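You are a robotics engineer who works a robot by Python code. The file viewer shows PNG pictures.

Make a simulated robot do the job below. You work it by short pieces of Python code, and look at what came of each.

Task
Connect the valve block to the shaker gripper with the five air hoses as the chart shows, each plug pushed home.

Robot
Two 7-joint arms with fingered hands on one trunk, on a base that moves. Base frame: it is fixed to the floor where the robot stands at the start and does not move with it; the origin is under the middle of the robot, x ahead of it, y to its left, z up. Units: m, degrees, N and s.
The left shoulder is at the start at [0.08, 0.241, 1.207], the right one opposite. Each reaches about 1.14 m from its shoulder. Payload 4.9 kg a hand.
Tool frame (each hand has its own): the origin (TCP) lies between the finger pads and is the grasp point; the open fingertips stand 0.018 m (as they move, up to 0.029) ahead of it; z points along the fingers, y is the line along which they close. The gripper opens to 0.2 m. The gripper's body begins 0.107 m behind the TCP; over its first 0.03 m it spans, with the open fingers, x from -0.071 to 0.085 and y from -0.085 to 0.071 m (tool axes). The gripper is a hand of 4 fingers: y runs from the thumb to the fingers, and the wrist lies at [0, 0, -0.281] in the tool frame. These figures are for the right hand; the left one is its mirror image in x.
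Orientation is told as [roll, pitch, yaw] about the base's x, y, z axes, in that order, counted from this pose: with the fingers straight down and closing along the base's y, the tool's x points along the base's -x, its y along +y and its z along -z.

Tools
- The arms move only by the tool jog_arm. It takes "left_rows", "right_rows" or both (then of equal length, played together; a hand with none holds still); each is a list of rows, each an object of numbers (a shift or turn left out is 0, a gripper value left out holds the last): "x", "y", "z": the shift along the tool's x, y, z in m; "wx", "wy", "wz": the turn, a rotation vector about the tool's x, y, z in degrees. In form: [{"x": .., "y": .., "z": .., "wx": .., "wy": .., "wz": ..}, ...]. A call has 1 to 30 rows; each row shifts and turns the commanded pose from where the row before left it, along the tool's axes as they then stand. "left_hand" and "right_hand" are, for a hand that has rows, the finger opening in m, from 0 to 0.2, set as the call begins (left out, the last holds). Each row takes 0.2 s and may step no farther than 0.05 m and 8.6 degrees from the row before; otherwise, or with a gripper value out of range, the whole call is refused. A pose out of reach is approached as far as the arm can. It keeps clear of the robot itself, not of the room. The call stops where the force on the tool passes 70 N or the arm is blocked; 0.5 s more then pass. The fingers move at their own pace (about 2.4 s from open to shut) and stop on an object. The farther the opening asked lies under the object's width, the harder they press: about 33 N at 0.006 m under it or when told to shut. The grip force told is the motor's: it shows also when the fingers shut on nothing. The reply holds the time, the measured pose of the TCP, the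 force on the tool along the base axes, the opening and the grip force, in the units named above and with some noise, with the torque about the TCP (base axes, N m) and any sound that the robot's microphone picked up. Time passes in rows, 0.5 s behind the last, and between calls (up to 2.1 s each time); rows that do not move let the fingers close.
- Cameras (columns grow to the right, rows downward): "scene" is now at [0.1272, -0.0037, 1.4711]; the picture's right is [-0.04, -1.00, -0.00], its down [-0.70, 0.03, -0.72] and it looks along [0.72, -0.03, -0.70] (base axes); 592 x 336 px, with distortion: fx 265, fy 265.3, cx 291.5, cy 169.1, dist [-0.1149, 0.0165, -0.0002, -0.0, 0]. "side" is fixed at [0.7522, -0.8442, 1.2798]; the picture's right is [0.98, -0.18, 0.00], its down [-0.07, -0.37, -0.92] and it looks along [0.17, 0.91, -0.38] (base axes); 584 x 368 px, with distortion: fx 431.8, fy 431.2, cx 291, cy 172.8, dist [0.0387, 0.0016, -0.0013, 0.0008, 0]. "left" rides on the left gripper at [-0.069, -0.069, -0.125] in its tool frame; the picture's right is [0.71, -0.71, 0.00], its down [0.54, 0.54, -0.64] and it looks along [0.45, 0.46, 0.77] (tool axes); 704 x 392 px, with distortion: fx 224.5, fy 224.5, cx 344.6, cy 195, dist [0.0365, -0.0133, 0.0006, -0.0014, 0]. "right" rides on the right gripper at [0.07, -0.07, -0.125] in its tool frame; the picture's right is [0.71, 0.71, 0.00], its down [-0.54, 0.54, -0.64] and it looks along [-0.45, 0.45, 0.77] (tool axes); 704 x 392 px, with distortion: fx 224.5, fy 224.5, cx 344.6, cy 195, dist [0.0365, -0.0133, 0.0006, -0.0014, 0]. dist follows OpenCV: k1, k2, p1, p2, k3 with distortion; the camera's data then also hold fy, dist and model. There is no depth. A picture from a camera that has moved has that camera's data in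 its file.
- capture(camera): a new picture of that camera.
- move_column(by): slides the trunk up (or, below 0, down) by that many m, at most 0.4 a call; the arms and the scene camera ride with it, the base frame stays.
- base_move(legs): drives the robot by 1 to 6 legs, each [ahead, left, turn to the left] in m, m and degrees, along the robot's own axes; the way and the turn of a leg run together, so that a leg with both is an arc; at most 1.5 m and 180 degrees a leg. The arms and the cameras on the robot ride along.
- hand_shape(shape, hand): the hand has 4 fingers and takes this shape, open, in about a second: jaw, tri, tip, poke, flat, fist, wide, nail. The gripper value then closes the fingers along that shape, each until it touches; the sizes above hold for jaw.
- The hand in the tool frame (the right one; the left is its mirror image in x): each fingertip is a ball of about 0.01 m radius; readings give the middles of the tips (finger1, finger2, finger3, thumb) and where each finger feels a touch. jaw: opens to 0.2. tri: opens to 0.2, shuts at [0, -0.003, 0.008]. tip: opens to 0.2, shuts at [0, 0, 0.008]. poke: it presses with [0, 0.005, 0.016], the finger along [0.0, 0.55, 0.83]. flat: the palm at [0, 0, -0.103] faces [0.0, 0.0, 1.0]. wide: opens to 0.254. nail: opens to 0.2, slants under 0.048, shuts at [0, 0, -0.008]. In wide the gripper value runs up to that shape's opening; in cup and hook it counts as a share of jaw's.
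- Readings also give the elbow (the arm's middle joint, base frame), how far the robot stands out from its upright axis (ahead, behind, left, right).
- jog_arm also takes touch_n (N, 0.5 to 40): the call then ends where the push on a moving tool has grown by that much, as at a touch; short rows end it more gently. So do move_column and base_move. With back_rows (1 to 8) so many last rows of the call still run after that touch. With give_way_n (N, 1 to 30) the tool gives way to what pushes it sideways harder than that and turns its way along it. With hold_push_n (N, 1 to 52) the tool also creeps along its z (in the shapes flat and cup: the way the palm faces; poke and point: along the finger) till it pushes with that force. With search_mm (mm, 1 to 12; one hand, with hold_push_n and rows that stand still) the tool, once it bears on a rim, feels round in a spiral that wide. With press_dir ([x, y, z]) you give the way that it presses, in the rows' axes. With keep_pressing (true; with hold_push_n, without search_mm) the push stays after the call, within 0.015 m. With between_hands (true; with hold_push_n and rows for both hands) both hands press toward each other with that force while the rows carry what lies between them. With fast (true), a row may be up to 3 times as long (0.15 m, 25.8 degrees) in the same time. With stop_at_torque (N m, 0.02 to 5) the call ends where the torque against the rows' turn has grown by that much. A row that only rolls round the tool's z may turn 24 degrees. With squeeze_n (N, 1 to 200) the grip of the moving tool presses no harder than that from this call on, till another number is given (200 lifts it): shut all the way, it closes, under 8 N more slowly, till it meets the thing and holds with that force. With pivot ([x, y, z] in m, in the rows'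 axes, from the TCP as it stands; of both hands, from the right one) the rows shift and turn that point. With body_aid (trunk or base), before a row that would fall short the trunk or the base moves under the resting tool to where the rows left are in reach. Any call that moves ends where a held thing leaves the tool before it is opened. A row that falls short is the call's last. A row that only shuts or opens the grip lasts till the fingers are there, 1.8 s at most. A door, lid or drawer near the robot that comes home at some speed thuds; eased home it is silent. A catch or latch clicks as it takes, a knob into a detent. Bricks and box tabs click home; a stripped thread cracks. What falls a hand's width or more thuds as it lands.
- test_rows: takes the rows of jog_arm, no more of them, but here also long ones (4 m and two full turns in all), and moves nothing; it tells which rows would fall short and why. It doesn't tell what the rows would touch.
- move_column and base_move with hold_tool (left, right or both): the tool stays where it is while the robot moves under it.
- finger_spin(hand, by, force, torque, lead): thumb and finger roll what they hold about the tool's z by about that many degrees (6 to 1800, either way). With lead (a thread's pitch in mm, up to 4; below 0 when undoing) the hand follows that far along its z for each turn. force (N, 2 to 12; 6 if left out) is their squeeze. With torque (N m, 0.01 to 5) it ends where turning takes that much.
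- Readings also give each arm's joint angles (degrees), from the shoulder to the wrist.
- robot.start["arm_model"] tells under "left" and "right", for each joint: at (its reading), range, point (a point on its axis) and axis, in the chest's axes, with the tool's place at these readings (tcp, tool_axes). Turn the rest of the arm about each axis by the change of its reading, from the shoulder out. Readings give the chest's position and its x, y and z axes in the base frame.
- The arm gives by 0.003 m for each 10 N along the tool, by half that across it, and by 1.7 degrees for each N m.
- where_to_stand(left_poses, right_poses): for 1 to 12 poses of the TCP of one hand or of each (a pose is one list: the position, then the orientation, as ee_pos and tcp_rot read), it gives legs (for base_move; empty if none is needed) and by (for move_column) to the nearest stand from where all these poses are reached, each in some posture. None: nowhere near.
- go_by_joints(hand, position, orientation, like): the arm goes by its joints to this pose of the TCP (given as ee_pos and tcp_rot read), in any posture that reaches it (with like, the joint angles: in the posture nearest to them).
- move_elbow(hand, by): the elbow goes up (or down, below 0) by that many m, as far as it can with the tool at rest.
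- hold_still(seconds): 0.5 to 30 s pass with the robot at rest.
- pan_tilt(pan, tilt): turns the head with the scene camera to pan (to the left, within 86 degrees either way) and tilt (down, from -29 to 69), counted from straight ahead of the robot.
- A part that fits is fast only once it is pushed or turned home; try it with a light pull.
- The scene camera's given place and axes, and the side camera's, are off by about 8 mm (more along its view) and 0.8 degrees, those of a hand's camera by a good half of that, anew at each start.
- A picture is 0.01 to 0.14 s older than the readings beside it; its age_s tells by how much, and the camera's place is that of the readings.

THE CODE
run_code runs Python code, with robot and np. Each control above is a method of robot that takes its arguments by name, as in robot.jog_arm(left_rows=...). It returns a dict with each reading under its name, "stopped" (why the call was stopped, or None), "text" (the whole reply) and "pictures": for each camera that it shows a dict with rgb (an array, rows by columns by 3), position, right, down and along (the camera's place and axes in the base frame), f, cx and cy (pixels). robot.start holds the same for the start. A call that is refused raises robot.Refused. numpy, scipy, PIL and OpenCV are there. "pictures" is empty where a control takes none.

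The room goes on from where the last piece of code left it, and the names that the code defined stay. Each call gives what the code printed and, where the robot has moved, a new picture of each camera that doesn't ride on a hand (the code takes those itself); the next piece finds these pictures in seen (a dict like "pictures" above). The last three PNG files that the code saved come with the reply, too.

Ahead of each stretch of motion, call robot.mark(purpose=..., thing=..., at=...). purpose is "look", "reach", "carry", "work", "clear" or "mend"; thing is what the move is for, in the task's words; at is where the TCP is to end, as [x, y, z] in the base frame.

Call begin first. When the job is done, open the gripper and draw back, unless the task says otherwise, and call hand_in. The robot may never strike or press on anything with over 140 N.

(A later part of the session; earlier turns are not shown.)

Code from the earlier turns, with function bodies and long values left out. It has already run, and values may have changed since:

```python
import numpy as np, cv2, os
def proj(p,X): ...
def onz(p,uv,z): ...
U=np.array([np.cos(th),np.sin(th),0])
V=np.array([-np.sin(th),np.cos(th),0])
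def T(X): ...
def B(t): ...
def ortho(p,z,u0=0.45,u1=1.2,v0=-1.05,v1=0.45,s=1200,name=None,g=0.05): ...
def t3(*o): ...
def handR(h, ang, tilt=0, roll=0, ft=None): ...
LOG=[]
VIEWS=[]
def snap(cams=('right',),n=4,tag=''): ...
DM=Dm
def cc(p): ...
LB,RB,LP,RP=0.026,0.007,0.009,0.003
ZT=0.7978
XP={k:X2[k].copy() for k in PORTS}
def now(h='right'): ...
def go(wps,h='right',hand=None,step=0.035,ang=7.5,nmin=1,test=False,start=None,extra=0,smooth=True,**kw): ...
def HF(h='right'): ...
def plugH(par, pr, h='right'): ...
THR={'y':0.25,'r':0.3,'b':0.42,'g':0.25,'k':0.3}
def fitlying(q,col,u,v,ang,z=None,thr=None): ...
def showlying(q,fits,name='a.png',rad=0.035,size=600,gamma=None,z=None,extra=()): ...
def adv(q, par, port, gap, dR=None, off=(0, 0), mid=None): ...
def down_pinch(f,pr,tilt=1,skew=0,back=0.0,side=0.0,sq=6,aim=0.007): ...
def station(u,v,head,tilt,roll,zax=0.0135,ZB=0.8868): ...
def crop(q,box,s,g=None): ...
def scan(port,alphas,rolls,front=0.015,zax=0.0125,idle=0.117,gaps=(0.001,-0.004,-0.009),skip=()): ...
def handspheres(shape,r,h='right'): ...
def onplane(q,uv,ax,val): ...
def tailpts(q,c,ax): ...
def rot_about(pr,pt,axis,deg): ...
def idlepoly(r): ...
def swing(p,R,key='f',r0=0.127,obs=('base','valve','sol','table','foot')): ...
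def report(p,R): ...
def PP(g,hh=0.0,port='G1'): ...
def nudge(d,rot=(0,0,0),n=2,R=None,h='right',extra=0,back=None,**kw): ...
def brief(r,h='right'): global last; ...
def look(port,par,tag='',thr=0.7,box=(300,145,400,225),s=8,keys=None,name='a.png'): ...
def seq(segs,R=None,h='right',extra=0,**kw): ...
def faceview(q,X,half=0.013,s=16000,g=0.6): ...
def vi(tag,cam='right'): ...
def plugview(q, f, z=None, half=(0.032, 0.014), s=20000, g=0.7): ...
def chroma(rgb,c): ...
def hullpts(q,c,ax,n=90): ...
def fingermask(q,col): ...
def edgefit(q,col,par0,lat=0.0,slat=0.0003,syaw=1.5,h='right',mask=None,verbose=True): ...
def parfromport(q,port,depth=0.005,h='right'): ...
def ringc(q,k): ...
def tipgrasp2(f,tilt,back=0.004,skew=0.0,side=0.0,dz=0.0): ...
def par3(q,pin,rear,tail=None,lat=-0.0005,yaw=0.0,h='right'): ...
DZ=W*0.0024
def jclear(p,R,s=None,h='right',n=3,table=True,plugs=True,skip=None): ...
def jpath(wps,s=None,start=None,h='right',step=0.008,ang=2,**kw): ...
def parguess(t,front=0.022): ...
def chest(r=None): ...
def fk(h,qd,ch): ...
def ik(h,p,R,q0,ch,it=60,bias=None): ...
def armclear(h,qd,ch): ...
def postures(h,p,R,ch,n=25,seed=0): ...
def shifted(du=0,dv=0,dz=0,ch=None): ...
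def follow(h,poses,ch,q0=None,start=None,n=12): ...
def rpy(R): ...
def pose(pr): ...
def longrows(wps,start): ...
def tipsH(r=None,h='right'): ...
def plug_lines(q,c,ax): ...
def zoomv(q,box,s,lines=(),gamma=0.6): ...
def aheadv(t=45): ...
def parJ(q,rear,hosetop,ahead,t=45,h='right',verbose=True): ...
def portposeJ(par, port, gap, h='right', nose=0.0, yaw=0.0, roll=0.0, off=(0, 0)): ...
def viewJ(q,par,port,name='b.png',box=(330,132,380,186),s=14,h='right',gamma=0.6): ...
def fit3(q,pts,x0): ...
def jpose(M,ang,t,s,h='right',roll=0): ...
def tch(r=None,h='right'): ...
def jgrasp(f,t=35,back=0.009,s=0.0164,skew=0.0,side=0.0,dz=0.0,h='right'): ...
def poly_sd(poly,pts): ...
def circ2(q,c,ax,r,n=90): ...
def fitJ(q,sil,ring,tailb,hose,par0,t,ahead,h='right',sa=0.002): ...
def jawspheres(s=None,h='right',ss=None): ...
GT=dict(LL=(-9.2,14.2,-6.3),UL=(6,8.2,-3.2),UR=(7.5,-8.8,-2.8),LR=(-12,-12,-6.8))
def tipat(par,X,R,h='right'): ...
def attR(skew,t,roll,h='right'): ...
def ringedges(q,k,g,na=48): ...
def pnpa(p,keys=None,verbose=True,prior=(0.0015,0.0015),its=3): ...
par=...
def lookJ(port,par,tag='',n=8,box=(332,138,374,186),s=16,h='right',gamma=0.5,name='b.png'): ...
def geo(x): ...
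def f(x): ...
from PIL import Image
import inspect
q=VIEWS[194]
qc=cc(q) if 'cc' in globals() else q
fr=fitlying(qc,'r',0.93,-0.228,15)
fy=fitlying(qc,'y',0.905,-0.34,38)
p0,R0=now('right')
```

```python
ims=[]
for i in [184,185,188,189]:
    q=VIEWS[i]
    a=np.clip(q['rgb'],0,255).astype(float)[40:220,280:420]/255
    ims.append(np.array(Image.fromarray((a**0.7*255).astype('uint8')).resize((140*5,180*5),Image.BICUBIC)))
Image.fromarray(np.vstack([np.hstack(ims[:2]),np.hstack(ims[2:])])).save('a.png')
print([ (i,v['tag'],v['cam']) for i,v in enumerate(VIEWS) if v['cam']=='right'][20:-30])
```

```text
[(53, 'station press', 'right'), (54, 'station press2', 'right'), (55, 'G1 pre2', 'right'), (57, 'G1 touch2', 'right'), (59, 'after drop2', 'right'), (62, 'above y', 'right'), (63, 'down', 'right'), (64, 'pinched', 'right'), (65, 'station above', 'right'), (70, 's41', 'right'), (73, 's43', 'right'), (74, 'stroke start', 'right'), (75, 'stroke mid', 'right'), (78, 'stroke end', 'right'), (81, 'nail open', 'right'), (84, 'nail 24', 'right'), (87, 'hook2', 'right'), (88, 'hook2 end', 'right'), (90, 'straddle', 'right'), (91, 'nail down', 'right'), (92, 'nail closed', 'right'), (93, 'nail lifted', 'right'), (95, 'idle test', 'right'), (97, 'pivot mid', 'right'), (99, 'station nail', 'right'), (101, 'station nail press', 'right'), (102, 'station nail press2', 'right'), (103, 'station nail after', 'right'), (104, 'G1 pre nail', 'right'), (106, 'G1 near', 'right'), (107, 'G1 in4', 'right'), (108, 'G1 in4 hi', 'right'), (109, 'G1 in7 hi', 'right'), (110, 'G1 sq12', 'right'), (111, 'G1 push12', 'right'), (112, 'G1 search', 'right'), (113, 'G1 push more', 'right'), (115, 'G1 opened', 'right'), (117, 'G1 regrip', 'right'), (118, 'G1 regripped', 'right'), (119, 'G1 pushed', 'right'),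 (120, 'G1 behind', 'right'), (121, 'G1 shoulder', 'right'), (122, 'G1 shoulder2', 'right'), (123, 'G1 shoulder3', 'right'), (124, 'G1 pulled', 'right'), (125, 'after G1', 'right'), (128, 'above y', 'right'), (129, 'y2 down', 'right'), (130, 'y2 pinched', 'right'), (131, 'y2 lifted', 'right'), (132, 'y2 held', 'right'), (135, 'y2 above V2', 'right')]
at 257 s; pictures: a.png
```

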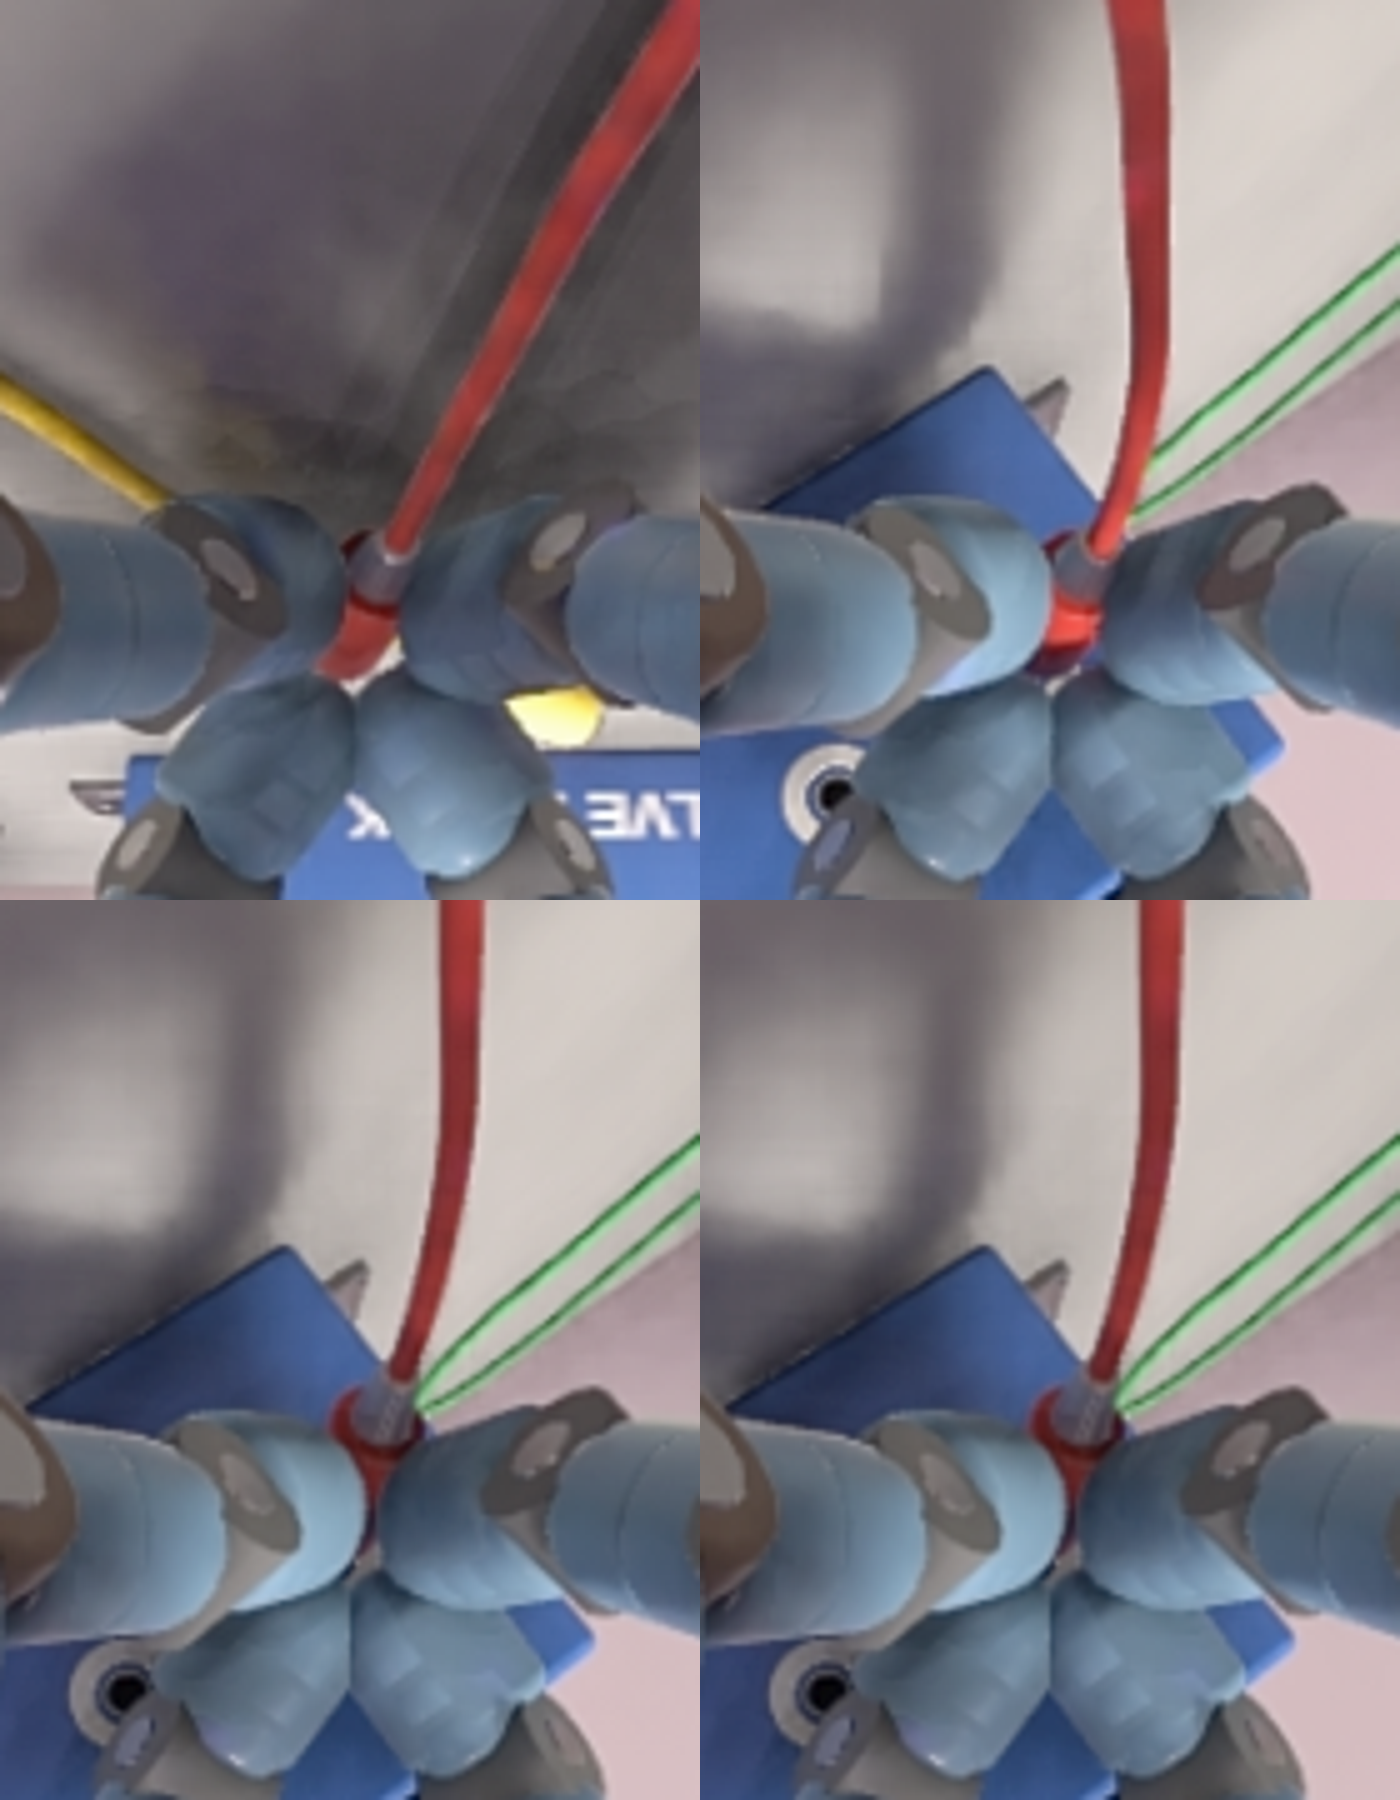

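```python
for i,l in enumerate(LOG):
    if 'right_touch' in l and l['right_gripper_force']>1:
        tt=l['right_touch']; tp=np.array(l['right_fingertips'])*1000
        s_=[]
        for k in range(4):
            if tt[k] is not None and not isinstance(tt[k],str):
                c=np.array(tt[k],float)*1000
                s_.append('%d:tip%s c%s d%.1f'%(k,np.round(tp[k],1).tolist(),np.round(c,1).tolist(),np.linalg.norm(c-tp[k])))
        print(i,l['right_shape'],'F%.0f op%.1f f%s'%(l['right_gripper_force'],l['right_opening']*1000,np.round([np.dot(l['right_force'],U),np.dot(l['right_force'],V),l['right_force'][2]],1).tolist()),' '.join(s_))
```

```text
6 op24.7 f[-1.4, 0.3, -0.4] 2:tip[-10.7, -1.1, 1.9] c[-53.5, 4.0, -23.5] d50.0
19 tip F14 op9.6 f[0.4, 0.7, -0.4] 1:tip[0.3, 12.9, 7.0] c[-0.4, 7.0, 9.4] d6.4 3:tip[0.2, -13.1, 7.3] c[-0.3, -6.5, 9.6] d7.0
20 tip F14 op9.6 f[0.3, -0.3, 0.5] 1:tip[0.3, 12.9, 7.0] c[-0.2, 6.1, 9.0] d7.1 3:tip[0.2, -13.1, 7.3] c[0.2, -5.9, 9.3] d7.5
21 tip F14 op9.6 f[-0.1, 1.1, 0.1] 1:tip[0.3, 12.9, 7.0] c[-0.1, 6.4, 8.1] d6.6 3:tip[0.2, -13.1, 7.3] c[-0.1, -6.1, 8.7] d7.1
22 tip F7 op8.6 f[-0.1, 0.7, 0.1] 1:tip[-0.3, 13.9, 8.4] c[-0.1, 7.7, 10.6] d6.6 3:tip[0.0, -12.0, 8.0] c[-0.4, -5.9, 10.3] d6.5
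23 tip F7 op8.7 f[0.6, 0.3, 2.0] 1:tip[-0.5, 12.8, 8.1] c[0.2, 6.1, 9.2] d6.8 3:tip[0.0, -12.0, 8.0] c[-0.4, -6.0, 10.0] d6.3
24 tip F8 op8.7 f[1.6, -1.1, 6.0] 1:tip[-0.5, 12.8, 8.1] c[0.3, 6.4, 10.5] d6.9 3:tip[0.0, -12.0, 8.0] c[2.5, -7.9, 12.0] d6.2
25 tip F7 op8.8 f[0.0, -0.1, 5.3] 1:tip[-0.5, 12.8, 8.1] c[0.1, 5.7, 10.5] d7.5 2:tip[-122.0, -0.4, 3.6] c[-119.3, 1.8, 12.1] d9.2 3:tip[0.0, -12.0, 8.0] c[-0.3, -5.9, 10.5] d6.6
30 tip F6 op11.7 f[-0.4, -1.2, 3.2] 1:tip[-0.2, 13.6, 7.7] c[-1.4, 6.1, 9.8] d7.9 3:tip[0.4, -13.8, 7.7] c[0.7, -6.8, 9.9] d7.3
46 nail F4 op9.1 f[0.4, 0.3, 1.1] 0:tip[138.1, -0.5, -6.8] c[137.7, -0.6, 1.8] d8.6 1:tip[0.4, 15.3, -7.8] c[1.3, 6.6, -6.0] d8.9 2:tip[-137.7, -0.2, -7.5] c[-137.8, 0.0, 2.9] d10.4 3:tip[0.2, -13.7, -8.1] c[0.2, -6.4, -5.5] d7.7
47 nail F4 op7.1 f[0.6, -0.1, -0.8] 1:tip[-0.9, 15.2, -7.1] c[1.1, 7.3, -6.2] d8.2 3:tip[0.0, -14.3, -7.5] c[0.3, -6.1, -6.7] d8.2
48 nail F4 op7.1 f[0.1, 0.3, 0.4] 1:tip[-0.9, 15.2, -7.1] c[1.8, 6.9, -6.8] d8.7 3:tip[0.0, -14.3, -7.5] c[-0.4, -6.0, -5.9] d8.5
49 nail F4 op7.1 f[-0.3, -0.1, -0.3] 1:tip[-0.9, 15.2, -7.1] c[1.6, 7.3, -5.8] d8.4 3:tip[0.0, -14.3, -7.5] c[0.2, -5.7, -5.6] d8.8
50 nail F4 op7.1 f[1.1, -0.6, 3.3] 0:tip[126.7, -0.5, -0.3] c[132.0, 0.3, 6.6] d8.7 1:tip[-0.9, 15.2, -7.1] c[1.0, 6.9, -6.0] d8.6 3:tip[0.0, -14.3, -7.5] c[0.1, -5.7, -5.9] d8.7
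51 nail F4 op7.1 f[-1.7, 0.1, 3.8] 0:tip[135.2, -0.5, -5.3] c[137.6, 0.9, 1.4] d7.3 1:tip[-0.9, 15.2, -7.1] c[1.2, 7.2, -6.5] d8.3 3:tip[0.0, -14.3, -7.5] c[0.2, -5.5, -6.0] d8.9
52 nail F4 op7.1 f[-1.9, 0.5, 8.5] 0:tip[149.6, 0.0, -17.1] c[152.2, -0.4, -9.9] d7.7 1:tip[-0.9, 15.2, -7.1] c[1.2, 6.8, -6.3] d8.7 3:tip[0.0, -14.3, -7.5] c[-0.1, -6.9, -6.6] d7.5
53 nail F4 op7.1 f[-0.2, -0.6, 7.8] 0:tip[148.1, -0.3, -14.8] c[149.5, 0.5, -7.7] d7.3 1:tip[-0.9, 15.2, -7.1] c[0.5, 7.2, -6.5] d8.1 3:tip[0.0, -14.3, -7.5] c[0.6, -6.0, -5.5] d8.6
54 nail F4 op7.1 f[0.5, 0.7, 0.4] 1:tip[-0.9, 15.2, -7.1] c[-0.8, 7.0, -5.3] d8.4 3:tip[0.0, -14.3, -7.5] c[-0.4, -5.9, -6.2] d8.5
55 nail F4 op7.4 f[-0.0, 0.1, 0.3] 1:tip[1.6, 12.9, -7.6] c[1.3, 7.8, -8.5] d5.2 3:tip[-0.5, -12.6, -7.6] c[-0.3, -6.7, -7.1] d5.9
56 nail F4 op7.8 f[3.0, -0.3, 6.0] 1:tip[0.3, 13.2, -9.7] c[1.1, 8.9, -6.5] d5.4 3:tip[-0.4, -12.7, -9.2] c[2.0, -5.5, -3.9] d9.3
57 nail F4 op7.2 f[-0.4, -0.0, 0.1] 1:tip[1.0, 13.1, -7.6] c[1.0, 7.8, -7.8] d5.3 3:tip[0.7, -12.5, -8.2] c[0.0, -6.3, -7.7] d6.3
58 nail F4 op6.6 f[-0.7, 0.0, 0.1] 1:tip[0.3, 14.2, -7.1] c[0.1, 8.1, -7.3] d6.1 2:tip[-128.7, -0.2, -0.6] c[-125.2, 3.3, 7.2] d9.2 3:tip[0.7, -12.5, -8.2] c[0.0, -5.2, -5.5] d7.8
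59 nail F4 op7.1 f[-4.5, 1.2, 11.0] 1:tip[0.4, 13.4, -8.1] c[-0.6, 8.1, -6.6] d5.6 2:tip[-149.3, -1.6, -17.7] c[-147.5, -0.6, -11.6] d6.4 3:tip[0.7, -12.5, -8.2] c[0.1, -6.2, -6.7] d6.5
60 nail F4 op7.1 f[-4.1, 2.1, 10.5] 1:tip[0.4, 13.4, -8.1] c[1.1, 8.0, -6.8] d5.6 2:tip[-149.3, -2.0, -17.0] c[-147.1, 0.3, -10.9] d6.9 3:tip[0.7, -12.5, -8.2] c[-0.6, -5.2, -7.4] d7.5
61 nail F4 op8.0 f[-7.7, 1.4, 11.6] 1:tip[1.5, 14.3, -7.0] c[0.8, 8.3, -7.0] d6.0 2:tip[-149.8, -2.8, -18.4] c[-147.7, -1.1, -12.2] d6.8 3:tip[0.5, -13.2, -9.4] c[0.5, -5.6, -7.2] d7.9
62 nail F4 op7.0 f[-7.7, 0.9, 12.1] 1:tip[0.1, 12.9, -8.1] c[-1.8, 6.8, -3.6] d7.8 2:tip[-149.8, -2.8, -18.4] c[-148.0, 0.0, -12.2] d7.0 3:tip[-0.3, -11.8, -9.4] c[0.3, -5.7, -4.5] d7.8
63 nail F12 op6.8 f[-7.3, 1.6, 12.3] 0:tip[117.3, 0.1, 5.7] c[125.2, 6.4, 11.4] d11.6 1:tip[0.1, 12.9, -8.1] c[-1.9, 6.4, -1.3] d9.6 2:tip[-149.8, -2.8, -18.4] c[-148.1, 0.5, -11.5] d7.8 3:tip[-0.3, -11.8, -9.4] c[-0.3, -5.1, -5.1] d8.0
64 nail F12 op6.1 f[-12.3, 0.3, 11.1] 1:tip[1.3, 13.5, -7.8] c[-2.0, 6.6, -1.5] d9.9 2:tip[-149.8, -2.8, -18.4] c[-148.7, 0.0, -10.5] d8.5 3:tip[-0.3, -11.8, -9.4] c[-0.6, -4.4, -5.8] d8.2
65 nail F12 op6.1 f[-3.5, 1.5, 4.2] 1:tip[-1.0, 12.8, -9.1] c[-1.1, 5.5, -0.6] d11.2 2:tip[-146.4, -3.0, -14.9] c[-146.1, -0.4, -8.4] d7.0 3:tip[0.4, -13.6, -6.7] c[-0.9, -6.9, -0.7] d9.1
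66 nail F12 op5.8 f[-8.3, 0.8, 7.5] 1:tip[1.2, 11.4, -9.1] c[0.8, 6.7, -0.1] d10.2 2:tip[-146.9, -3.0, -14.0] c[-144.8, -1.0, -6.8] d7.8 3:tip[0.4, -13.6, -6.7] c[1.1, -6.8, 0.7] d10.1
69 nail F20 op7.0 f[-0.8, 0.6, 4.4] 1:tip[0.9, 13.4, -8.3] c[-2.7, 5.6, -3.2] d10.0 2:tip[-144.0, -0.6, -11.1] c[-142.2, 1.9, -4.8] d7.0 3:tip[0.7, -14.2, -8.4] c[-2.0, -6.8, -2.9] d9.6
70 nail F21 op6.2 f[-3.7, 0.2, 5.6] 0:tip[117.7, 1.0, 4.0] c[126.9, 4.6, 12.3] d12.9 1:tip[4.1, 13.5, -7.7] c[1.0, 6.7, -1.1] d10.0 2:tip[-136.1, -1.2, -4.2] c[-133.6, 0.8, 1.9] d6.9 3:tip[0.7, -14.2, -8.4] c[-1.0, -7.5, -0.7] d10.3
72 nail F20 op0.0 f[-11.8, 0.8, 8.6] 0:tip[126.0, -0.5, 1.9] c[136.8, 4.9, 6.5] d12.9 1:tip[1.2, 9.9, -8.4] c[1.0, 4.0, -6.1] d6.3 2:tip[-135.6, 1.3, -4.1] c[-134.0, -0.9, 1.2] d6.0 3:tip[-0.4, -8.3, -7.5] c[-1.1, -1.3, -4.4] d7.7
74 nail F2 op0.1 f[-0.9, -0.3, 1.2] 0:tip[138.7, -0.1, -7.2] c[142.2, 2.8, 0.3] d8.8 1:tip[0.0, 10.5, -5.7] c[0.0, 2.8, -3.5] d8.0 3:tip[-0.8, -9.9, -7.1] c[0.6, -2.7, -3.6] d8.1
75 nail F2 op0.1 f[-9.4, -0.4, 0.4] 0:tip[138.3, 0.1, -7.6] c[141.9, 2.0, 0.9] d9.4 1:tip[1.4, 11.3, -6.3] c[-0.1, 3.1, -5.2] d8.4 2:tip[-136.3, 0.7, -5.6] c[-136.6, -6.0, -2.3] d7.5 3:tip[-0.8, -9.9, -7.1] c[-3.6, -4.2, -0.3] d9.3
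76 nail F2 op0.1 f[-12.0, -0.8, -0.4] 0:tip[138.3, 0.1, -7.6] c[140.5, 1.9, 0.7] d8.8 1:tip[1.4, 11.3, -6.3] c[-0.7, 3.1, -5.3] d8.5 2:tip[-136.3, 0.7, -5.6] c[-135.9, -4.4, -1.9] d6.3 3:tip[-0.8, -9.9, -7.1] c[-3.4, -3.9, -0.1] d9.6
77 nail F2 op0.1 f[-1.9, 0.2, -0.2] 0:tip[138.3, 0.1, -7.6] c[140.9, 2.4, 1.3] d9.6 1:tip[1.4, 11.3, -6.3] c[0.1, 3.1, -4.2] d8.6 2:tip[-136.3, 0.7, -5.6] c[-135.9, -6.9, -3.0] d8.0 3:tip[-0.8, -9.9, -7.1] c[0.8, -3.2, -2.2] d8.5
82 tip F14 op10.1 f[-0.3, -0.1, 1.3] 1:tip[-0.2, 13.3, 7.6] c[-0.4, 6.2, 8.4] d7.1 3:tip[-0.3, -13.5, 6.7] c[1.2, -6.9, 9.7] d7.4
83 tip F14 op10.1 f[-1.2, -0.3, -0.4] 1:tip[-0.2, 13.3, 7.6] c[-0.3, 5.8, 9.1] d7.6 3:tip[-0.3, -13.5, 6.7] c[1.1, -6.5, 8.8] d7.4
84 tip F14 op10.1 f[-1.2, -0.3, -0.4] 1:tip[-0.2, 13.3, 7.6] c[-0.3, 5.8, 9.1] d7.6 3:tip[-0.3, -13.5, 6.7] c[1.1, -6.5, 8.8] d7.4
85 tip F14 op10.1 f[-0.5, -0.2, 0.1] 1:tip[-0.2, 13.3, 7.6] c[0.1, 5.9, 9.1] d7.6 3:tip[-0.3, -13.5, 6.7] c[1.2, -7.2, 8.4] d6.7
86 tip F3 op8.9 f[0.2, -0.1, 0.1] 2:tip[-132.1, 0.2, -3.7] c[-97.8, -0.1, -41.1] d50.7
96 jaw F11 op14.3 f[-1.4, -0.4, -0.1] 0:tip[18.1, 2.8, 6.3] c[12.3, -0.3, 6.9] d6.6 3:tip[0.2, -16.3, 6.0] c[3.0, -11.3, 7.5] d5.9
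97 jaw F8 op11.9 f[0.3, -0.5, 0.6] 0:tip[17.6, 2.4, 7.2] c[13.2, 0.6, 7.9] d4.8 3:tip[-0.2, -18.1, 6.5] c[2.7, -12.0, 9.0] d7.2
105 jaw F16 op22.2 f[-0.8, -0.4, 3.4] 0:tip[15.5, 4.8, 4.5] c[11.3, 1.1, 7.1] d6.2 3:tip[-0.3, -15.3, 5.3] c[4.0, -10.2, 7.2] d6.9
108 jaw F4 op23.0 f[-2.1, -1.2, 10.5] 0:tip[18.8, 5.8, 5.1] c[15.3, -1.7, 6.5] d8.4 3:tip[-0.1, -15.5, 4.2] c[5.4, -13.2, 11.4] d9.3
109 jaw F8 op20.8 f[-0.8, -0.5, 0.2] 0:tip[16.9, 3.8, 6.2] c[13.6, -1.0, 7.4] d5.9 3:tip[-0.1, -17.1, 7.0] c[4.8, -11.7, 9.6] d7.7
110 jaw F8 op20.8 f[0.1, -0.6, -0.2] 0:tip[16.3, 3.5, 6.3] c[13.4, -1.3, 8.3] d6.0 3:tip[0.1, -16.8, 6.7] c[4.7, -11.8, 9.0] d7.2
111 jaw F8 op19.7 f[-0.9, 1.2, 1.3] 0:tip[16.2, 5.6, 6.1] c[11.8, 0.3, 6.7] d6.9 3:tip[-0.1, -15.8, 6.9] c[4.8, -11.6, 9.4] d6.9
112 jaw F8 op19.7 f[-0.2, 0.7, -0.4] 0:tip[16.2, 5.6, 6.1] c[11.9, -0.6, 6.9] d7.6 3:tip[-0.1, -15.8, 6.9] c[4.8, -11.0, 8.9] d7.1
113 jaw F12 op19.2 f[-0.1, -0.3, 0.3] 3:tip[-0.2, -14.5, 5.3] c[1.9, -12.5, 13.4] d8.6
at 257 s; pictures: none, as the robot has not moved
```

```python
print(HF('right'))
def gpar(t,yaw=0.,back=0.0055,drop=0.002,M=(-0.0085,0,-0.0065)):
    d=np.array([np.cos(np.radians(t)),0,-np.sin(np.radians(t))]); n=np.array([np.sin(np.radians(t)),0,np.cos(np.radians(t))])
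    F=np.array(M)-drop*n+(back+LB)*d
    return np.r_[F,yaw,-t]
pg=gpar(35); print(pg)
F_,d_=plugH(pg,(np.zeros(3),handR('right',0,35,0)))[:2]; print(T(F_)-T(np.zeros(3)),d_, U)
def insp(par,port,gap,t,roll,skew=0,h='right'):
    R=attR(skew,t,roll,h); X=XP[port]-gap*U
    return tipat(par,X,R,h),R
print(tipat(pg,XP['V1'],attR(0,35,0)))
```

```text
[[-0.7071  0.7071  0.    ]
 [ 0.7071  0.7071  0.    ]
 [ 0.      0.     -1.    ]]
[  0.0162   0.      -0.0262   0.     -35.    ]
[ 0.0153 -0.     -0.0122] [0.8796 0.4756 0.    ] [0.8796 0.4756 0.    ]
(array([0.9311, 0.2235, 0.8593]), array([[-0.8458,  0.1732,  0.5045],
       [ 0.3465,  0.8975,  0.2728],
       [-0.4056,  0.4056, -0.8192]]))
at 257 s; pictures: none, as the robot has not moved
```

```python
GT0=dict(GT)
GT={'LL':(-7.5,10.5,-6.5),'UL':(6,8.2,-3.2),'UR':(7.5,-8.8,-2.8),'LR':(-9.5,-9.5,-6.8)}
def insp(par,port,gap,t,roll,skew=0,h='right'):
    R=attR(skew,t,roll,h); X=XP[port]-gap*U
    return tipat(par,X,R,h)
for port,done in [('V1',['G1']),('V1',['G1','V2']),('V2',['G1','V1']),('V3',['G1','V1','V2','V4'])]:
    DONE=done
    print(port,done)
    for t in [25,30,35,45]:
        row=[]
        for roll in [10,20,30,40,50,55]:
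            c=min([jclear(*insp(gpar(t),port,g,t,roll),None,n=1)[0] for g in [0.008,-0.009]])
            row.append('%d:%.0f %s/%s'%(roll,c[0],c[1],c[2]))
        print('  t',t,' | '.join(row))
DONE=['G1']
def gpick(f,t,back,s,dz=0):
    # lower tips 'back' behind the shoulder
    return jgrasp(f,t=t,back=LB/2+back,s=s,dz=dz)
for nm,f in [('y',fy),('r',fr),('r45',(0.925,-0.235,45)),('r60',(0.925,-0.235,60)),('r70',(0.925,-0.235,70)),('r45b',(0.925,-0.27,45))]:
    print(nm,[ (t,jclear(*gpick(f,t,0.006,0.018),0.018,n=2,table=False)) for t in (25,35)])
```

```text
V1 ['G1']
  t 25 10:-38 chart/wrist | 20:-16 chart/wrist | 30:-4 valve/UR0 | 40:-4 valve/UR0 | 50:-4 valve/UR0 | 55:-4 valve/UR0
  t 30 10:-42 chart/wrist | 20:-22 chart/wrist | 30:2 valve/UR0 | 40:2 valve/UR0 | 50:2 valve/UR0 | 55:2 valve/UR0
  t 35 10:-44 chart/wrist | 20:-27 chart/wrist | 30:-2 chart/strut | 40:6 chart/cam | 50:6 valve/UR1 | 55:6 valve/UR1
  t 45 10:-42 chart/wrist | 20:-39 chart/wrist | 30:-15 chart/wrist | 40:-2 chart/strut | 50:6 chart/strut | 55:6 foot/LR0
V1 ['G1', 'V2']
  t 25 10:-38 chart/wrist | 20:-16 chart/wrist | 30:-4 valve/UR0 | 40:-10 plugV2/UR1 | 50:-10 plugV2/UR1 | 55:-10 plugV2/UR1
  t 30 10:-42 chart/wrist | 20:-22 chart/wrist | 30:-3 plugV2/UR1 | 40:-9 plugV2/UR1 | 50:-10 plugV2/UR1 | 55:-10 plugV2/UR1
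  t 35 10:-44 chart/wrist | 20:-27 chart/wrist | 30:-2 chart/strut | 40:-9 plugV2/UR1 | 50:-10 plugV2/UR1 | 55:-10 plugV2/UR1
  t 45 10:-42 chart/wrist | 20:-39 chart/wrist | 30:-15 chart/wrist | 40:-7 plugV2/UR1 | 50:-10 plugV2/UR1 | 55:-10 plugV2/UR1
V2 ['G1', 'V1']
  t 25 10:-13 chart/wrist | 20:-3 valve/UR1 | 30:-4 valve/UR0 | 40:-4 valve/UR0 | 50:-4 valve/UR0 | 55:-4 valve/UR0
  t 30 10:-17 chart/wrist | 20:2 valve/UR1 | 30:2 valve/UR0 | 40:2 valve/UR0 | 50:2 valve/UR0 | 55:2 valve/UR0
  t 35 10:-20 chart/wrist | 20:3 chart/cam | 30:6 valve/UR1 | 40:6 valve/UR1 | 50:6 valve/UR1 | 55:6 valve/UR1
  t 45 10:-25 chart/wrist | 20:-1 chart/wrist | 30:8 chart/cam | 40:11 chart/cam | 50:12 valve/UR1 | 55:10 table/LR0
V3 ['G1', 'V1', 'V2', 'V4']
  t 25 10:-2 valve/UR1 | 20:-3 valve/UR1 | 30:-4 valve/UR0 | 40:-10 plugV4/UR1 | 50:-10 plugV4/UR1 | 55:-10 plugV4/UR1
  t 30 10:3 valve/UR1 | 20:2 valve/UR1 | 30:-3 plugV4/UR1 | 40:-9 plugV4/UR2 | 50:-10 plugV4/UR1 | 55:-10 plugV4/UR1
  t 35 10:6 valve/UR1 | 20:4 plugV4/UR2 | 30:-2 plugV4/UR1 | 40:-9 plugV4/UR1 | 50:-10 plugV4/UR1 | 55:-10 plugV4/UR1
  t 45 10:9 plugV2/LL2 | 20:6 plugV4/UR2 | 30:-1 plugV4/UR2 | 40:-7 plugV4/UR1 | 50:-10 plugV4/UR1 | 55:-10 plugV4/UR1
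y [(25, [(-3.1, 'valve', 'UR0'), (11.3, 'sol4', 'UR0')]), (35, [(6.3, 'valve', 'UR0'), (19.8, 'sol4', 'UR0')])]
r [(25, [(-44.8, 'chart', 'wristball'), (-12.2, 'valve', 'UR0')]), (35, [(-42.8, 'chart', 'wrist'), (-1.1, 'gusset-0.2', 'palm')])]
r45 [(25, [(-21.5, 'chart', 'wristball'), (-16.9, 'valve', 'UR1')]), (35, [(-8.4, 'valve', 'UR0'), (2.2, 'chart', 'wristball')])]
r60 [(25, [(-19.5, 'valve', 'UR1'), (-5.9, 'sol1', 'UR0')]), (35, [(-14.0, 'valve', 'UR1'), (-1.3, 'sol1', 'UR0')])]
r70 [(25, [(-19.6, 'valve', 'UR1'), (-6.8, 'sol1', 'UR0')]), (35, [(-15.4, 'valve', 'UR1'), (-4.0, 'sol1', 'UR0')])]
r45b [(25, [(-16.9, 'valve', 'UR1'), (-1.9, 'sol2', 'UR0')]), (35, [(-8.4, 'valve', 'UR0'), (5.1, 'sol2', 'UR0')])]
at 257 s; pictures: none, as the robot has not moved
```

```python
def mpose(Mt,ang,t,s,roll=0,h='right'):
    # TCP pose with the midpoint of the lower tips at table point Mt
    R=handR(h,ang,t,roll); rho=s/2+0.0093
    return B(Mt)-R@HF(h)@np.array([-rho/np.sqrt(2),0,-0.0078]),R
c=np.array(fr[:2]); dr=np.array([np.cos(np.radians(fr[2])),np.sin(np.radians(fr[2]))])
print(T(gpick(fr,35,0.006,0.018)[0]),T(mpose([*(c-0.019*dr),0.8105],18,35,0.018)[0]))
for nm,back,z,s in [('saddle',0.009,0.8175,0.0135),('tail',0.021,0.8105,0.018),('hose',0.035,0.8105,0.018)]:
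    print(nm)
    for t in [35,40,45,50]:
        row=[]
        for ang in [30,35,40,45,50,55,60,70]:
            p,R=mpose([*(c-back*dr),z],ang,t,s)
            cl=jclear(p,R,s,n=1,table=False)[0]
            row.append('%d:%.0f %s/%s'%(ang,cl[0],cl[1][:5],cl[2][:6]))
        print('  t',t,' | '.join(row))
for t in [35,40,45,50,55]:
    p,R=mpose([0.8,-0.5,0.8105],0,t,0.018); cen,rad,nm=jawspheres(0.018)[:3]
    print(t,jclear(p,R,0.018,n=2))
```

```text
[ 0.925  -0.2231  0.8274] [ 0.9212 -0.2244  0.8243]
saddle
  t 35 30:-43 chart/wrist | 35:-38 chart/wristb | 40:-29 chart/wristb | 45:-19 chart/wristb | 50:-15 valve/UR1 | 55:-16 valve/UR1 | 60:-16 valve/UR1 | 70:-15 valve/UR1
  t 40 30:-38 chart/wrist | 35:-26 chart/wrist | 40:-15 chart/wristb | 45:-10 valve/UR1 | 50:-11 valve/UR1 | 55:-12 valve/UR1 | 60:-14 valve/UR1 | 70:-14 valve/UR1
  t 45 30:-33 chart/wrist | 35:-20 chart/wrist | 40:-6 chart/wrist | 45:-6 valve/UR1 | 50:-8 valve/UR1 | 55:-10 valve/UR1 | 60:-11 valve/UR1 | 70:-13 valve/UR1
  t 50 30:-27 chart/wrist | 35:-13 chart/wrist | 40:1 chart/wrist | 45:-1 valve/UR1 | 50:-4 valve/UR1 | 55:-6 valve/UR1 | 60:-8 valve/UR1 | 70:-11 valve/UR1
tail
  t 35 30:-41 chart/wrist | 35:-32 chart/wrist | 40:-26 chart/wristb | 45:-16 chart/wristb | 50:-9 valve/UR0 | 55:-10 valve/UR0 | 60:-11 valve/UR0 | 70:-11 valve/UR0
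  t 40 30:-36 chart/wrist | 35:-25 chart/wrist | 40:-13 chart/wrist | 45:-3 valve/UR0 | 50:-5 valve/UR0 | 55:-6 valve/UR0 | 60:-8 valve/UR0 | 70:-9 valve/UR0
  t 45 30:-32 chart/wrist | 35:-19 chart/wrist | 40:-6 chart/wrist | 45:2 foot/LL1 | 50:-0 valve/UR0 | 55:-2 valve/UR0 | 60:-4 valve/UR0 | 70:-7 valve/UR0
  t 50 30:-27 chart/wrist | 35:-14 chart/wrist | 40:-2 foot/LL1 | 45:-2 foot/LL1 | 50:-2 foot/LL1 | 55:-1 foot/LL1 | 60:-1 foot/LL1 | 70:-4 valve/UR0
hose
  t 35 30:-40 chart/wrist | 35:-32 chart/wrist | 40:-22 chart/wrist | 45:-12 chart/wrist | 50:-3 chart/wristb | 55:2 foot/LL1 | 60:2 foot/LL1 | 70:2 valve/UR0
  t 40 30:-35 chart/wrist | 35:-25 chart/wrist | 40:-14 chart/wrist | 45:-3 chart/wrist | 50:-0 foot/LL1 | 55:-0 foot/LL1 | 60:-0 foot/LL1 | 70:1 foot/LL1
  t 45 30:-33 chart/wrist | 35:-21 chart/wrist | 40:-8 chart/wrist | 45:-2 foot/LL1 | 50:-2 foot/LL1 | 55:-2 foot/LL1 | 60:-2 foot/LL1 | 70:-2 foot/LL1
  t 50 30:-27 chart/wrist | 35:-15 chart/wrist | 40:-5 foot/LL1 | 45:-5 foot/LL1 | 50:-5 foot/LL1 | 55:-5 foot/LL1 | 60:-5 foot/LL1 | 70:-4 foot/LL1
Traceback (most recent call last):
  File "code179", line 17, in <module>
    p,R=mpose([0.8,-0.5,0.8105],0,t,0.018); cen,rad,nm=jawspheres(0.018)[:3]
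                                            ^^^^^^^^^^
ValueError: not enough values to unpack (expected 3, got 2)
at 257 s; pictures: none, as the robot has not moved
```

```python
q=cc(VIEWS[194])
# red hose points on the table
for px in [(335,78),(331,62),(326,48),(321,30),(316,12),(313,2)]:
    print(px,np.round(T(onz(q,px,ZT+0.003)),4))
from scipy.spatial.transform import Rotation as Rot, Slerp
def slerp(R0,R1,a): return Slerp([0,1],Rot.from_matrix([R0,R1]))(a).as_matrix()
p0,R0=now('right')
for ang,t in [(55,33),(58,33),(60,30),(62,33)]:
    Mt=[0.902,-0.2305,0.8105]
    pr_,Rr=mpose(Mt,ang,t,0.03)
    w=[(B([0.921,-0.258,0.862]),slerp(R0,Rr,0.35)),(pr_+np.array([0,0,0.014]),Rr)]
    print(ang,t,jclear(pr_,Rr,0.03,n=3,table=False),'path',jpath(w,0.024))
```

```text
(335, 78) [ 0.9161 -0.2242  0.8008]
(331, 62) [ 0.8989 -0.2291  0.8008]
(326, 48) [ 0.8863 -0.2336  0.8008]
(321, 30) [ 0.8737 -0.2373  0.8008]
(316, 12) [ 0.8636 -0.2403  0.8008]
(313, 2) [ 0.8588 -0.2419  0.8008]
55 33 [(-7.4, 'valve', 'UR1'), (-5.4, 'chart', 'wristball'), (-3.8, 'foot', 'LL2')] path [(-5.3, 'valve', 'UR2', 0.03), (-4.6, 'chart', 'wristball', 1.0), (6.4, 'sol2', 'UR0', 0.72), (6.8, 'sol1', 'UR0', 0.88), (8.7, 'sol3', 'UR0', 0.47)]
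58 33 [(-7.6, 'valve', 'UR1'), (-3.8, 'foot', 'LL2'), (-0.9, 'chart', 'wristball')] path [(-5.3, 'valve', 'UR2', 0.03), (0.0, 'chart', 'wristball', 1.0), (5.4, 'sol2', 'UR0', 0.7), (5.9, 'sol1', 'UR0', 0.85), (7.8, 'sol3', 'UR0', 0.45)]
60 30 [(-10.1, 'valve', 'UR0'), (-7.1, 'chart', 'wristball'), (-3.0, 'foot', 'LL2')] path [(-6.3, 'valve', 'UR1', 0.53), (-4.0, 'chart', 'wristball', 1.0), (3.2, 'sol2', 'UR0', 0.74), (3.5, 'sol1', 'UR0', 0.82), (6.4, 'sol3', 'UR0', 0.44)]
62 33 [(-7.5, 'valve', 'UR1'), (-3.8, 'foot', 'LL2'), (5.6, 'chart', 'wristball')] path [(-6.0, 'valve', 'UR1', 0.49), (4.2, 'sol2', 'UR0', 0.66), (4.9, 'sol1', 'UR0', 0.83), (6.4, 'chart', 'wristball', 1.0), (6.6, 'sol3', 'UR0', 0.43)]
at 257 s; pictures: none, as the robot has not moved
```

```python
cen,rad=jawspheres(0.016); print(np.shape(cen),np.shape(rad))
def ftip(k,s):  # hand-frame tip centre
    rho=(s/2+0.0093)/np.sqrt(2)
    return np.array({'LL':(-rho,rho),'LR':(-rho,-rho),'UL':(rho,rho),'UR':(rho,-rho)}[k]+(-0.0078,))
def tpose(k,Xt,ang,t,roll,s,h='right'):
    R=handR(h,ang,t,roll); return B(Xt)-R@HF(h)@ftip(k,s),R
res=[]
for k in ['LL','LR']:
  for u in [0.88,0.887,0.894,0.90]:
    vh=-0.2291+(u-0.8989)*0.33
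    for ang in [20,35,50,65,80,95]:
        for t in [15,20,25,30]:
            for roll in ([0] if k=='LL' else [0,10,20,30]):
                s=0.022 if k=='LL' else 0.012
                p,R=tpose(k,[u,vh+0.0115,0.8105],ang,t,roll,s)
                c1=jclear(p,R,s,n=1,table=False)[0]; c2=jclear(p,R,s,n=8,table=True); tb=[x for x in c2 if x[1]=='table']
                res.append((c1[0],k,u,ang,t,roll,c1[1:],tb[0] if tb else None,round(np.degrees(Rot.from_matrix(R@R0.T).magnitude()))))
res.sort(key=lambda x:-x[0])
for x in res[:14]: print(x)
print([x for x in res if x[1]=='LL'][:5])
```

```text
(272, 4) (272,)
(8.8, 'LR', 0.9, 95, 15, 0, ('foot', 'LL2'), (0.2, 'table', 'LL2'), 104)
(8.1, 'LR', 0.9, 95, 20, 0, ('foot', 'LL2'), (0.1, 'table', 'LL2'), 102)
(7.6, 'LL', 0.887, 80, 15, 0, ('foot', 'LL2'), (-2.2, 'table', 'LL2'), 92)
(7.4, 'LR', 0.894, 80, 15, 10, ('sol1', 'palm'), (-0.0, 'table', 'LR2'), 91)
(7.2, 'LR', 0.894, 80, 20, 10, ('foot', 'LL2'), (-0.1, 'table', 'LR2'), 88)
(7.1, 'LR', 0.9, 80, 15, 0, ('foot', 'LL2'), (0.2, 'table', 'LL2'), 92)
(7.1, 'LR', 0.9, 95, 25, 0, ('foot', 'LL1'), (-0.0, 'table', 'LL2'), 100)
(7.0, 'LR', 0.887, 20, 15, 30, ('gusset-0.2', 'LL0'), (-0.4, 'table', 'LR2'), 38)
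(6.7, 'LR', 0.894, 80, 25, 10, ('foot', 'LL2'), (-0.2, 'table', 'LR2'), 85)
(6.3, 'LL', 0.887, 80, 20, 0, ('foot', 'LL2'), (-2.8, 'table', 'LL2'), 89)
(6.0, 'LR', 0.894, 20, 20, 30, ('valve', 'UR0'), (-0.5, 'table', 'LR2'), 34)
(6.0, 'LR', 0.894, 80, 30, 10, ('foot', 'LL2'), (-0.4, 'table', 'LR2'), 82)
(5.8, 'LR', 0.9, 95, 30, 0, ('foot', 'LL1'), (-0.2, 'table', 'LL2'), 98)
(5.5, 'LR', 0.9, 80, 25, 10, ('sol1', 'palm'), (-0.2, 'table', 'LR2'), 85)
[(7.6, 'LL', 0.887, 80, 15, 0, ('foot', 'LL2'), (-2.2, 'table', 'LL2'), 92), (6.3, 'LL', 0.887, 80, 20, 0, ('foot', 'LL2'), (-2.8, 'table', 'LL2'), 89), (5.2, 'LL', 0.894, 80, 20, 0, ('valve', 'LR0'), (-2.8, 'table', 'LL2'), 89), (5.1, 'LL', 0.88, 95, 15, 0, ('foot', 'LL2'), (-2.2, 'table', 'LL2'), 104), (5.1, 'LL', 0.894, 80, 25, 0, ('valve', 'UR0'), (-3.4, 'table', 'LL2'), 87)]
at 257 s; pictures: none, as the robot has not moved
```

```python
print([np.round(T(np.array(LOG[i]['right_ee_pos'])),4) for i in (100,101,103,107,108)])
print(cen[:2],rad[:3])
def lyclear(p,R,s,fits,h='right'):
    c,nm=jawspheres(s,h); Pw=np.array([T(p+R@x[:3]) for x in c]); out=[]
    for f in fits:
        d=np.array([np.cos(np.radians(f[2])),np.sin(np.radians(f[2])),0]); c0=np.array([f[0],f[1],0.8055])
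        a=np.clip((Pw-c0)@d,-0.013,0.013); dist=np.linalg.norm(Pw-c0-a[:,None]*d,axis=1)-0.007-c[:,3]
        i=np.argmin(dist); out.append((round(dist[i]*1000,1),nm[i]))
    return out
for ang in [45,55,65]:
    print('ang',ang)
    for u in [0.895,0.905,0.915]:
        row=[]
        for v in [-0.245,-0.26,-0.275,-0.29]:
            p,R=gpick((u,v,ang),35,0.007,0.02)
            cl=jclear(p,R,0.02,n=1,table=False)[0]; y=lyclear(p,R,0.02,[fy])[0]
            row.append('%.3f: %.0f %s/%s y%.0f'%(v,cl[0],cl[1][:5],cl[2][:6],y[0]))
        print('  u',u,' | '.join(row))
```

```text
[array([ 0.867 , -0.3526,  0.8333]), array([ 0.8251, -0.3612,  0.8321]), array([ 0.8226, -0.3605,  0.8286]), array([ 0.8436, -0.3707,  0.8282]), array([ 0.842 , -0.372 ,  0.8217])]
[[ 0.      0.055  -0.112   0.0103]
 [-0.      0.0557 -0.1067  0.0103]] ['UL0', 'UL0', 'UL0']
ang 45
  u 0.895 -0.245: -1 foot/LL2 y26 | -0.260: -1 foot/LL2 y18 | -0.275: -1 foot/LL2 y10 | -0.290: -1 foot/LL2 y1
  u 0.905 -0.245: 2 foot/LL2 y20 | -0.260: 2 foot/LL2 y12 | -0.275: 2 foot/LL2 y4 | -0.290: 2 foot/LL2 y-4
  u 0.915 -0.245: -0 valve/UR0 y15 | -0.260: -0 valve/UR0 y7 | -0.275: -0 valve/UR0 y-1 | -0.290: -0 valve/UR0 y-7
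ang 55
  u 0.895 -0.245: -1 foot/LL2 y18 | -0.260: -1 foot/LL2 y11 | -0.275: -1 foot/LL2 y4 | -0.290: -1 foot/LL2 y-3
  u 0.905 -0.245: 2 foot/LL2 y13 | -0.260: 2 foot/LL2 y6 | -0.275: 2 foot/LL2 y-1 | -0.290: 3 foot/LL2 y-6
  u 0.915 -0.245: -5 valve/UR0 y10 | -0.260: -5 valve/UR0 y3 | -0.275: -5 valve/UR0 y-4 | -0.290: -5 valve/UR0 y-9
ang 65
  u 0.895 -0.245: -0 foot/LL2 y13 | -0.260: -0 foot/LL2 y7 | -0.275: -0 foot/LL2 y0 | -0.290: 2 foot/LL2 y-5
  u 0.905 -0.245: 2 valve/UR0 y10 | -0.260: 2 valve/UR0 y4 | -0.275: 2 valve/UR0 y-3 | -0.290: 2 valve/UR0 y-8
  u 0.915 -0.245: -8 valve/UR0 y11 | -0.260: -8 valve/UR0 y5 | -0.275: -8 valve/UR0 y-2 | -0.290: -8 valve/UR0 y-6
at 257 s; pictures: none, as the robot has not moved
```

```python
s=0.0125
u=0.888; vh=-0.2291+(u-0.8989)*0.33
pk,Rk=tpose('LR',[u,vh+0.0125,0.8105],20,16,29,s)
print(T(pk),jclear(pk,Rk,s,n=4),lyclear(pk,Rk,s,[fr,fy]))
W=np.array([0,0,1.])
w=[(B([0.916,-0.247,0.858]),slerp(R0,Rk,0.5)),(pk+0.012*W,Rk)]
print(jpath(w,0.016))
pe=pk+(-0.008*U-0.062*V)
print(jpath([(pe,Rk)],s,start=(pk,Rk),table=False),lyclear(pe,Rk,s,[fy]))
print(go(w+[(pk,Rk),(pe,Rk)],test=True))
```

```text
[ 0.8944 -0.2131  0.825 ] [(-0.7, 'table', 'LR2'), (6.3, 'gusset-0.2', 'LL0'), (8.0, 'valve', 'UR0'), (11.0, 'foot', 'LR1')] [(np.float64(-2.3), 'UR2'), (np.float64(61.7), 'LR0')]
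[(1.2, 'valve', 'UR1', 0.05), (8.6, 'table', 'LR2', 1.0), (9.4, 'gusset-0.2', 'LL0', 1.0), (15.2, 'chart', 'cam', 0.95), (16.5, 'sol3', 'UR0', 0.42)]
[(4.4, 'gusset-0.2', 'LL0', 0.25), (6.1, 'foot', 'LR1', 0.88), (9.0, 'valve', 'UR0', 0.12), (22.3, 'chart', 'cam', 0.12), (25.6, 'sol2', 'palm', 0.12)] [(np.float64(20.6), 'UR1')]
9 every row is in reach
right fingertips at the last pose, as now bent (base frame): [[0.893, 0.184, 0.82], [0.911, 0.2, 0.827], [0.928, 0.185, 0.814], [0.909, 0.17, 0.809]]
None
at 257 s; pictures: scene, side
```

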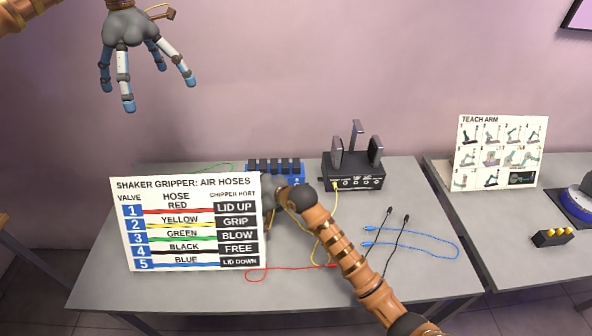

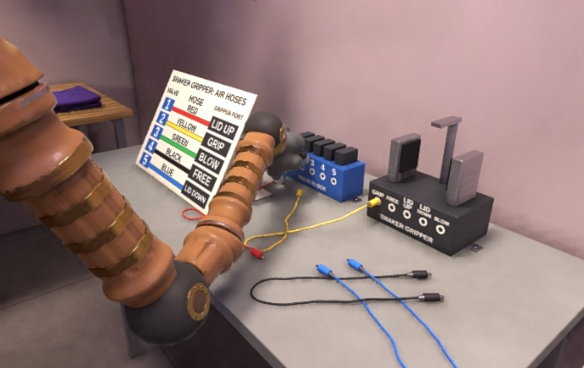

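```python
best=None
for u in [0.884,0.886,0.888,0.89]:
    vh=-0.2291+(u-0.8989)*0.33
    for ang in [20,28,36]:
        for t in [16,20,24]:
            for roll in [22,26,30]:
                p,R=tpose('LR',[u,vh+0.012,0.8105],ang,t,roll,s)
                m=min(jclear(p,R,s,n=1,table=False)[0][0]-3,lyclear(p,R,s,[fr])[0][0]+1)
                if best is None or m>best[0]: best=(m,u,ang,t,roll,p,R)
print(best[:5]); pk,Rk=best[5:]
print(jclear(pk,Rk,s,n=4),lyclear(pk,Rk,s,[fr,fy]))
w=[(B([0.916,-0.247,0.858]),slerp(R0,Rk,0.5)),(pk+0.010*W,Rk)]
print(jpath(w,0.016))
pe=pk+(-0.008*U-0.062*V)
print(jpath([(pe,Rk)],s,start=(pk,Rk),table=False),lyclear(pe,Rk,s,[fy]))
```

```text
(0.10000000000000009, 0.884, 20, 16, 30)
[(-0.7, 'table', 'LR2'), (3.1, 'gusset-0.2', 'LL0'), (7.9, 'foot', 'LR1'), (11.7, 'valve', 'UR0')] [(np.float64(-0.8), 'UR2'), (np.float64(62.7), 'LR0')]
[(1.0, 'valve', 'UR1', 0.05), (5.4, 'gusset-0.2', 'LL0', 1.0), (6.5, 'table', 'LR2', 1.0), (12.2, 'foot', 'LR1', 1.0), (14.7, 'chart', 'cam', 1.0)]
[(2.2, 'gusset-0.2', 'LL0', 0.12), (3.0, 'foot', 'LR1', 0.88), (12.7, 'valve', 'UR0', 0.12), (21.3, 'chart', 'cam', 0.12), (28.9, 'sol2', 'palm', 0.12)] [(np.float64(18.5), 'UR1')]
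at 257 s; pictures: none, as the robot has not moved
```

```python
u=0.887; vh=-0.2291+(u-0.8989)*0.33
pk,Rk=tpose('LR',[u,vh+0.0125,0.8105],20,16,30,s)
w=[(B([0.916,-0.247,0.858]),slerp(R0,Rk,0.5)),(pk+0.010*W,Rk)]
robot.mark(purpose='mend',thing='red hose, whose plug fell against the valve block',at=pk.tolist())
r=go(w,hand=0.0125,step=0.015,ang=5)
brief(r)
snap(['right'],2,'rake pre')
q=cc(VIEWS[-1])
def drawpts(q,pts,name='a.png',s=2,g=0.7,box=None,lines=()):
    import cv2
    a=(np.clip(q['rgb'],0,255)/255.)**g*255
    x0,y0,x1,y1=box or (0,0,a.shape[1],a.shape[0])
    a=cv2.resize(a[y0:y1,x0:x1].astype('uint8'),None,fx=s,fy=s,interpolation=cv2.INTER_CUBIC)
    f=lambda X:tuple(int(round(v)) for v in ((np.ravel(proj(q,X))[:2]-[x0,y0]+0.5)*s-0.5))
    for X in pts: cv2.circle(a,f(X),4,(0,255,0),1)
    for L in lines:
        P=[f(X) for X in L]
        for i in range(len(P)-1): cv2.line(a,P[i],P[i+1],(0,255,120),1,cv2.LINE_AA)
    Image.fromarray(a).save(name)
drawpts(q,[B([u,vh+0.0125,ZT]),B([u,vh,ZT+0.003])])
```

```text
t 259.5 stop None | T [ 0.8965 -0.2144  0.8351] rpy [32.3, 10.8, 1.9] F [ 1.  -0.5  0.2] M [ 0.01 -0.    0.01] open 0.0122 grip 0.1 q [13.5, 41.0, -54.8, 83.0, 53.2, -78.3, -15.3] elb [ 0.56 -0.64  0.99] {"right joints allow a turn about the tool's z of": [200.0, -170.0]}
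 settled [ 0.8931 -0.2155  0.8354] err [-0.3 -1.8  0.3] [ 0.26  0.13 -0.27]
t 259.5 T [ 0.8965 -0.2144  0.8351] [32.3, 10.8, 1.9] F [ 1.  -0.5  0.2] M [ 0.01 -0.    0.01] open 0.0122 grip 0.1 stop None heard None
   touch [] tips [[15.3, 0.4, 8.2], [0.3, 16.0, 7.1], [-16.5, 0.1, 7.4], [0.3, -16.2, 8.0]]
at 260 s; pictures: scene, side, a.png
```

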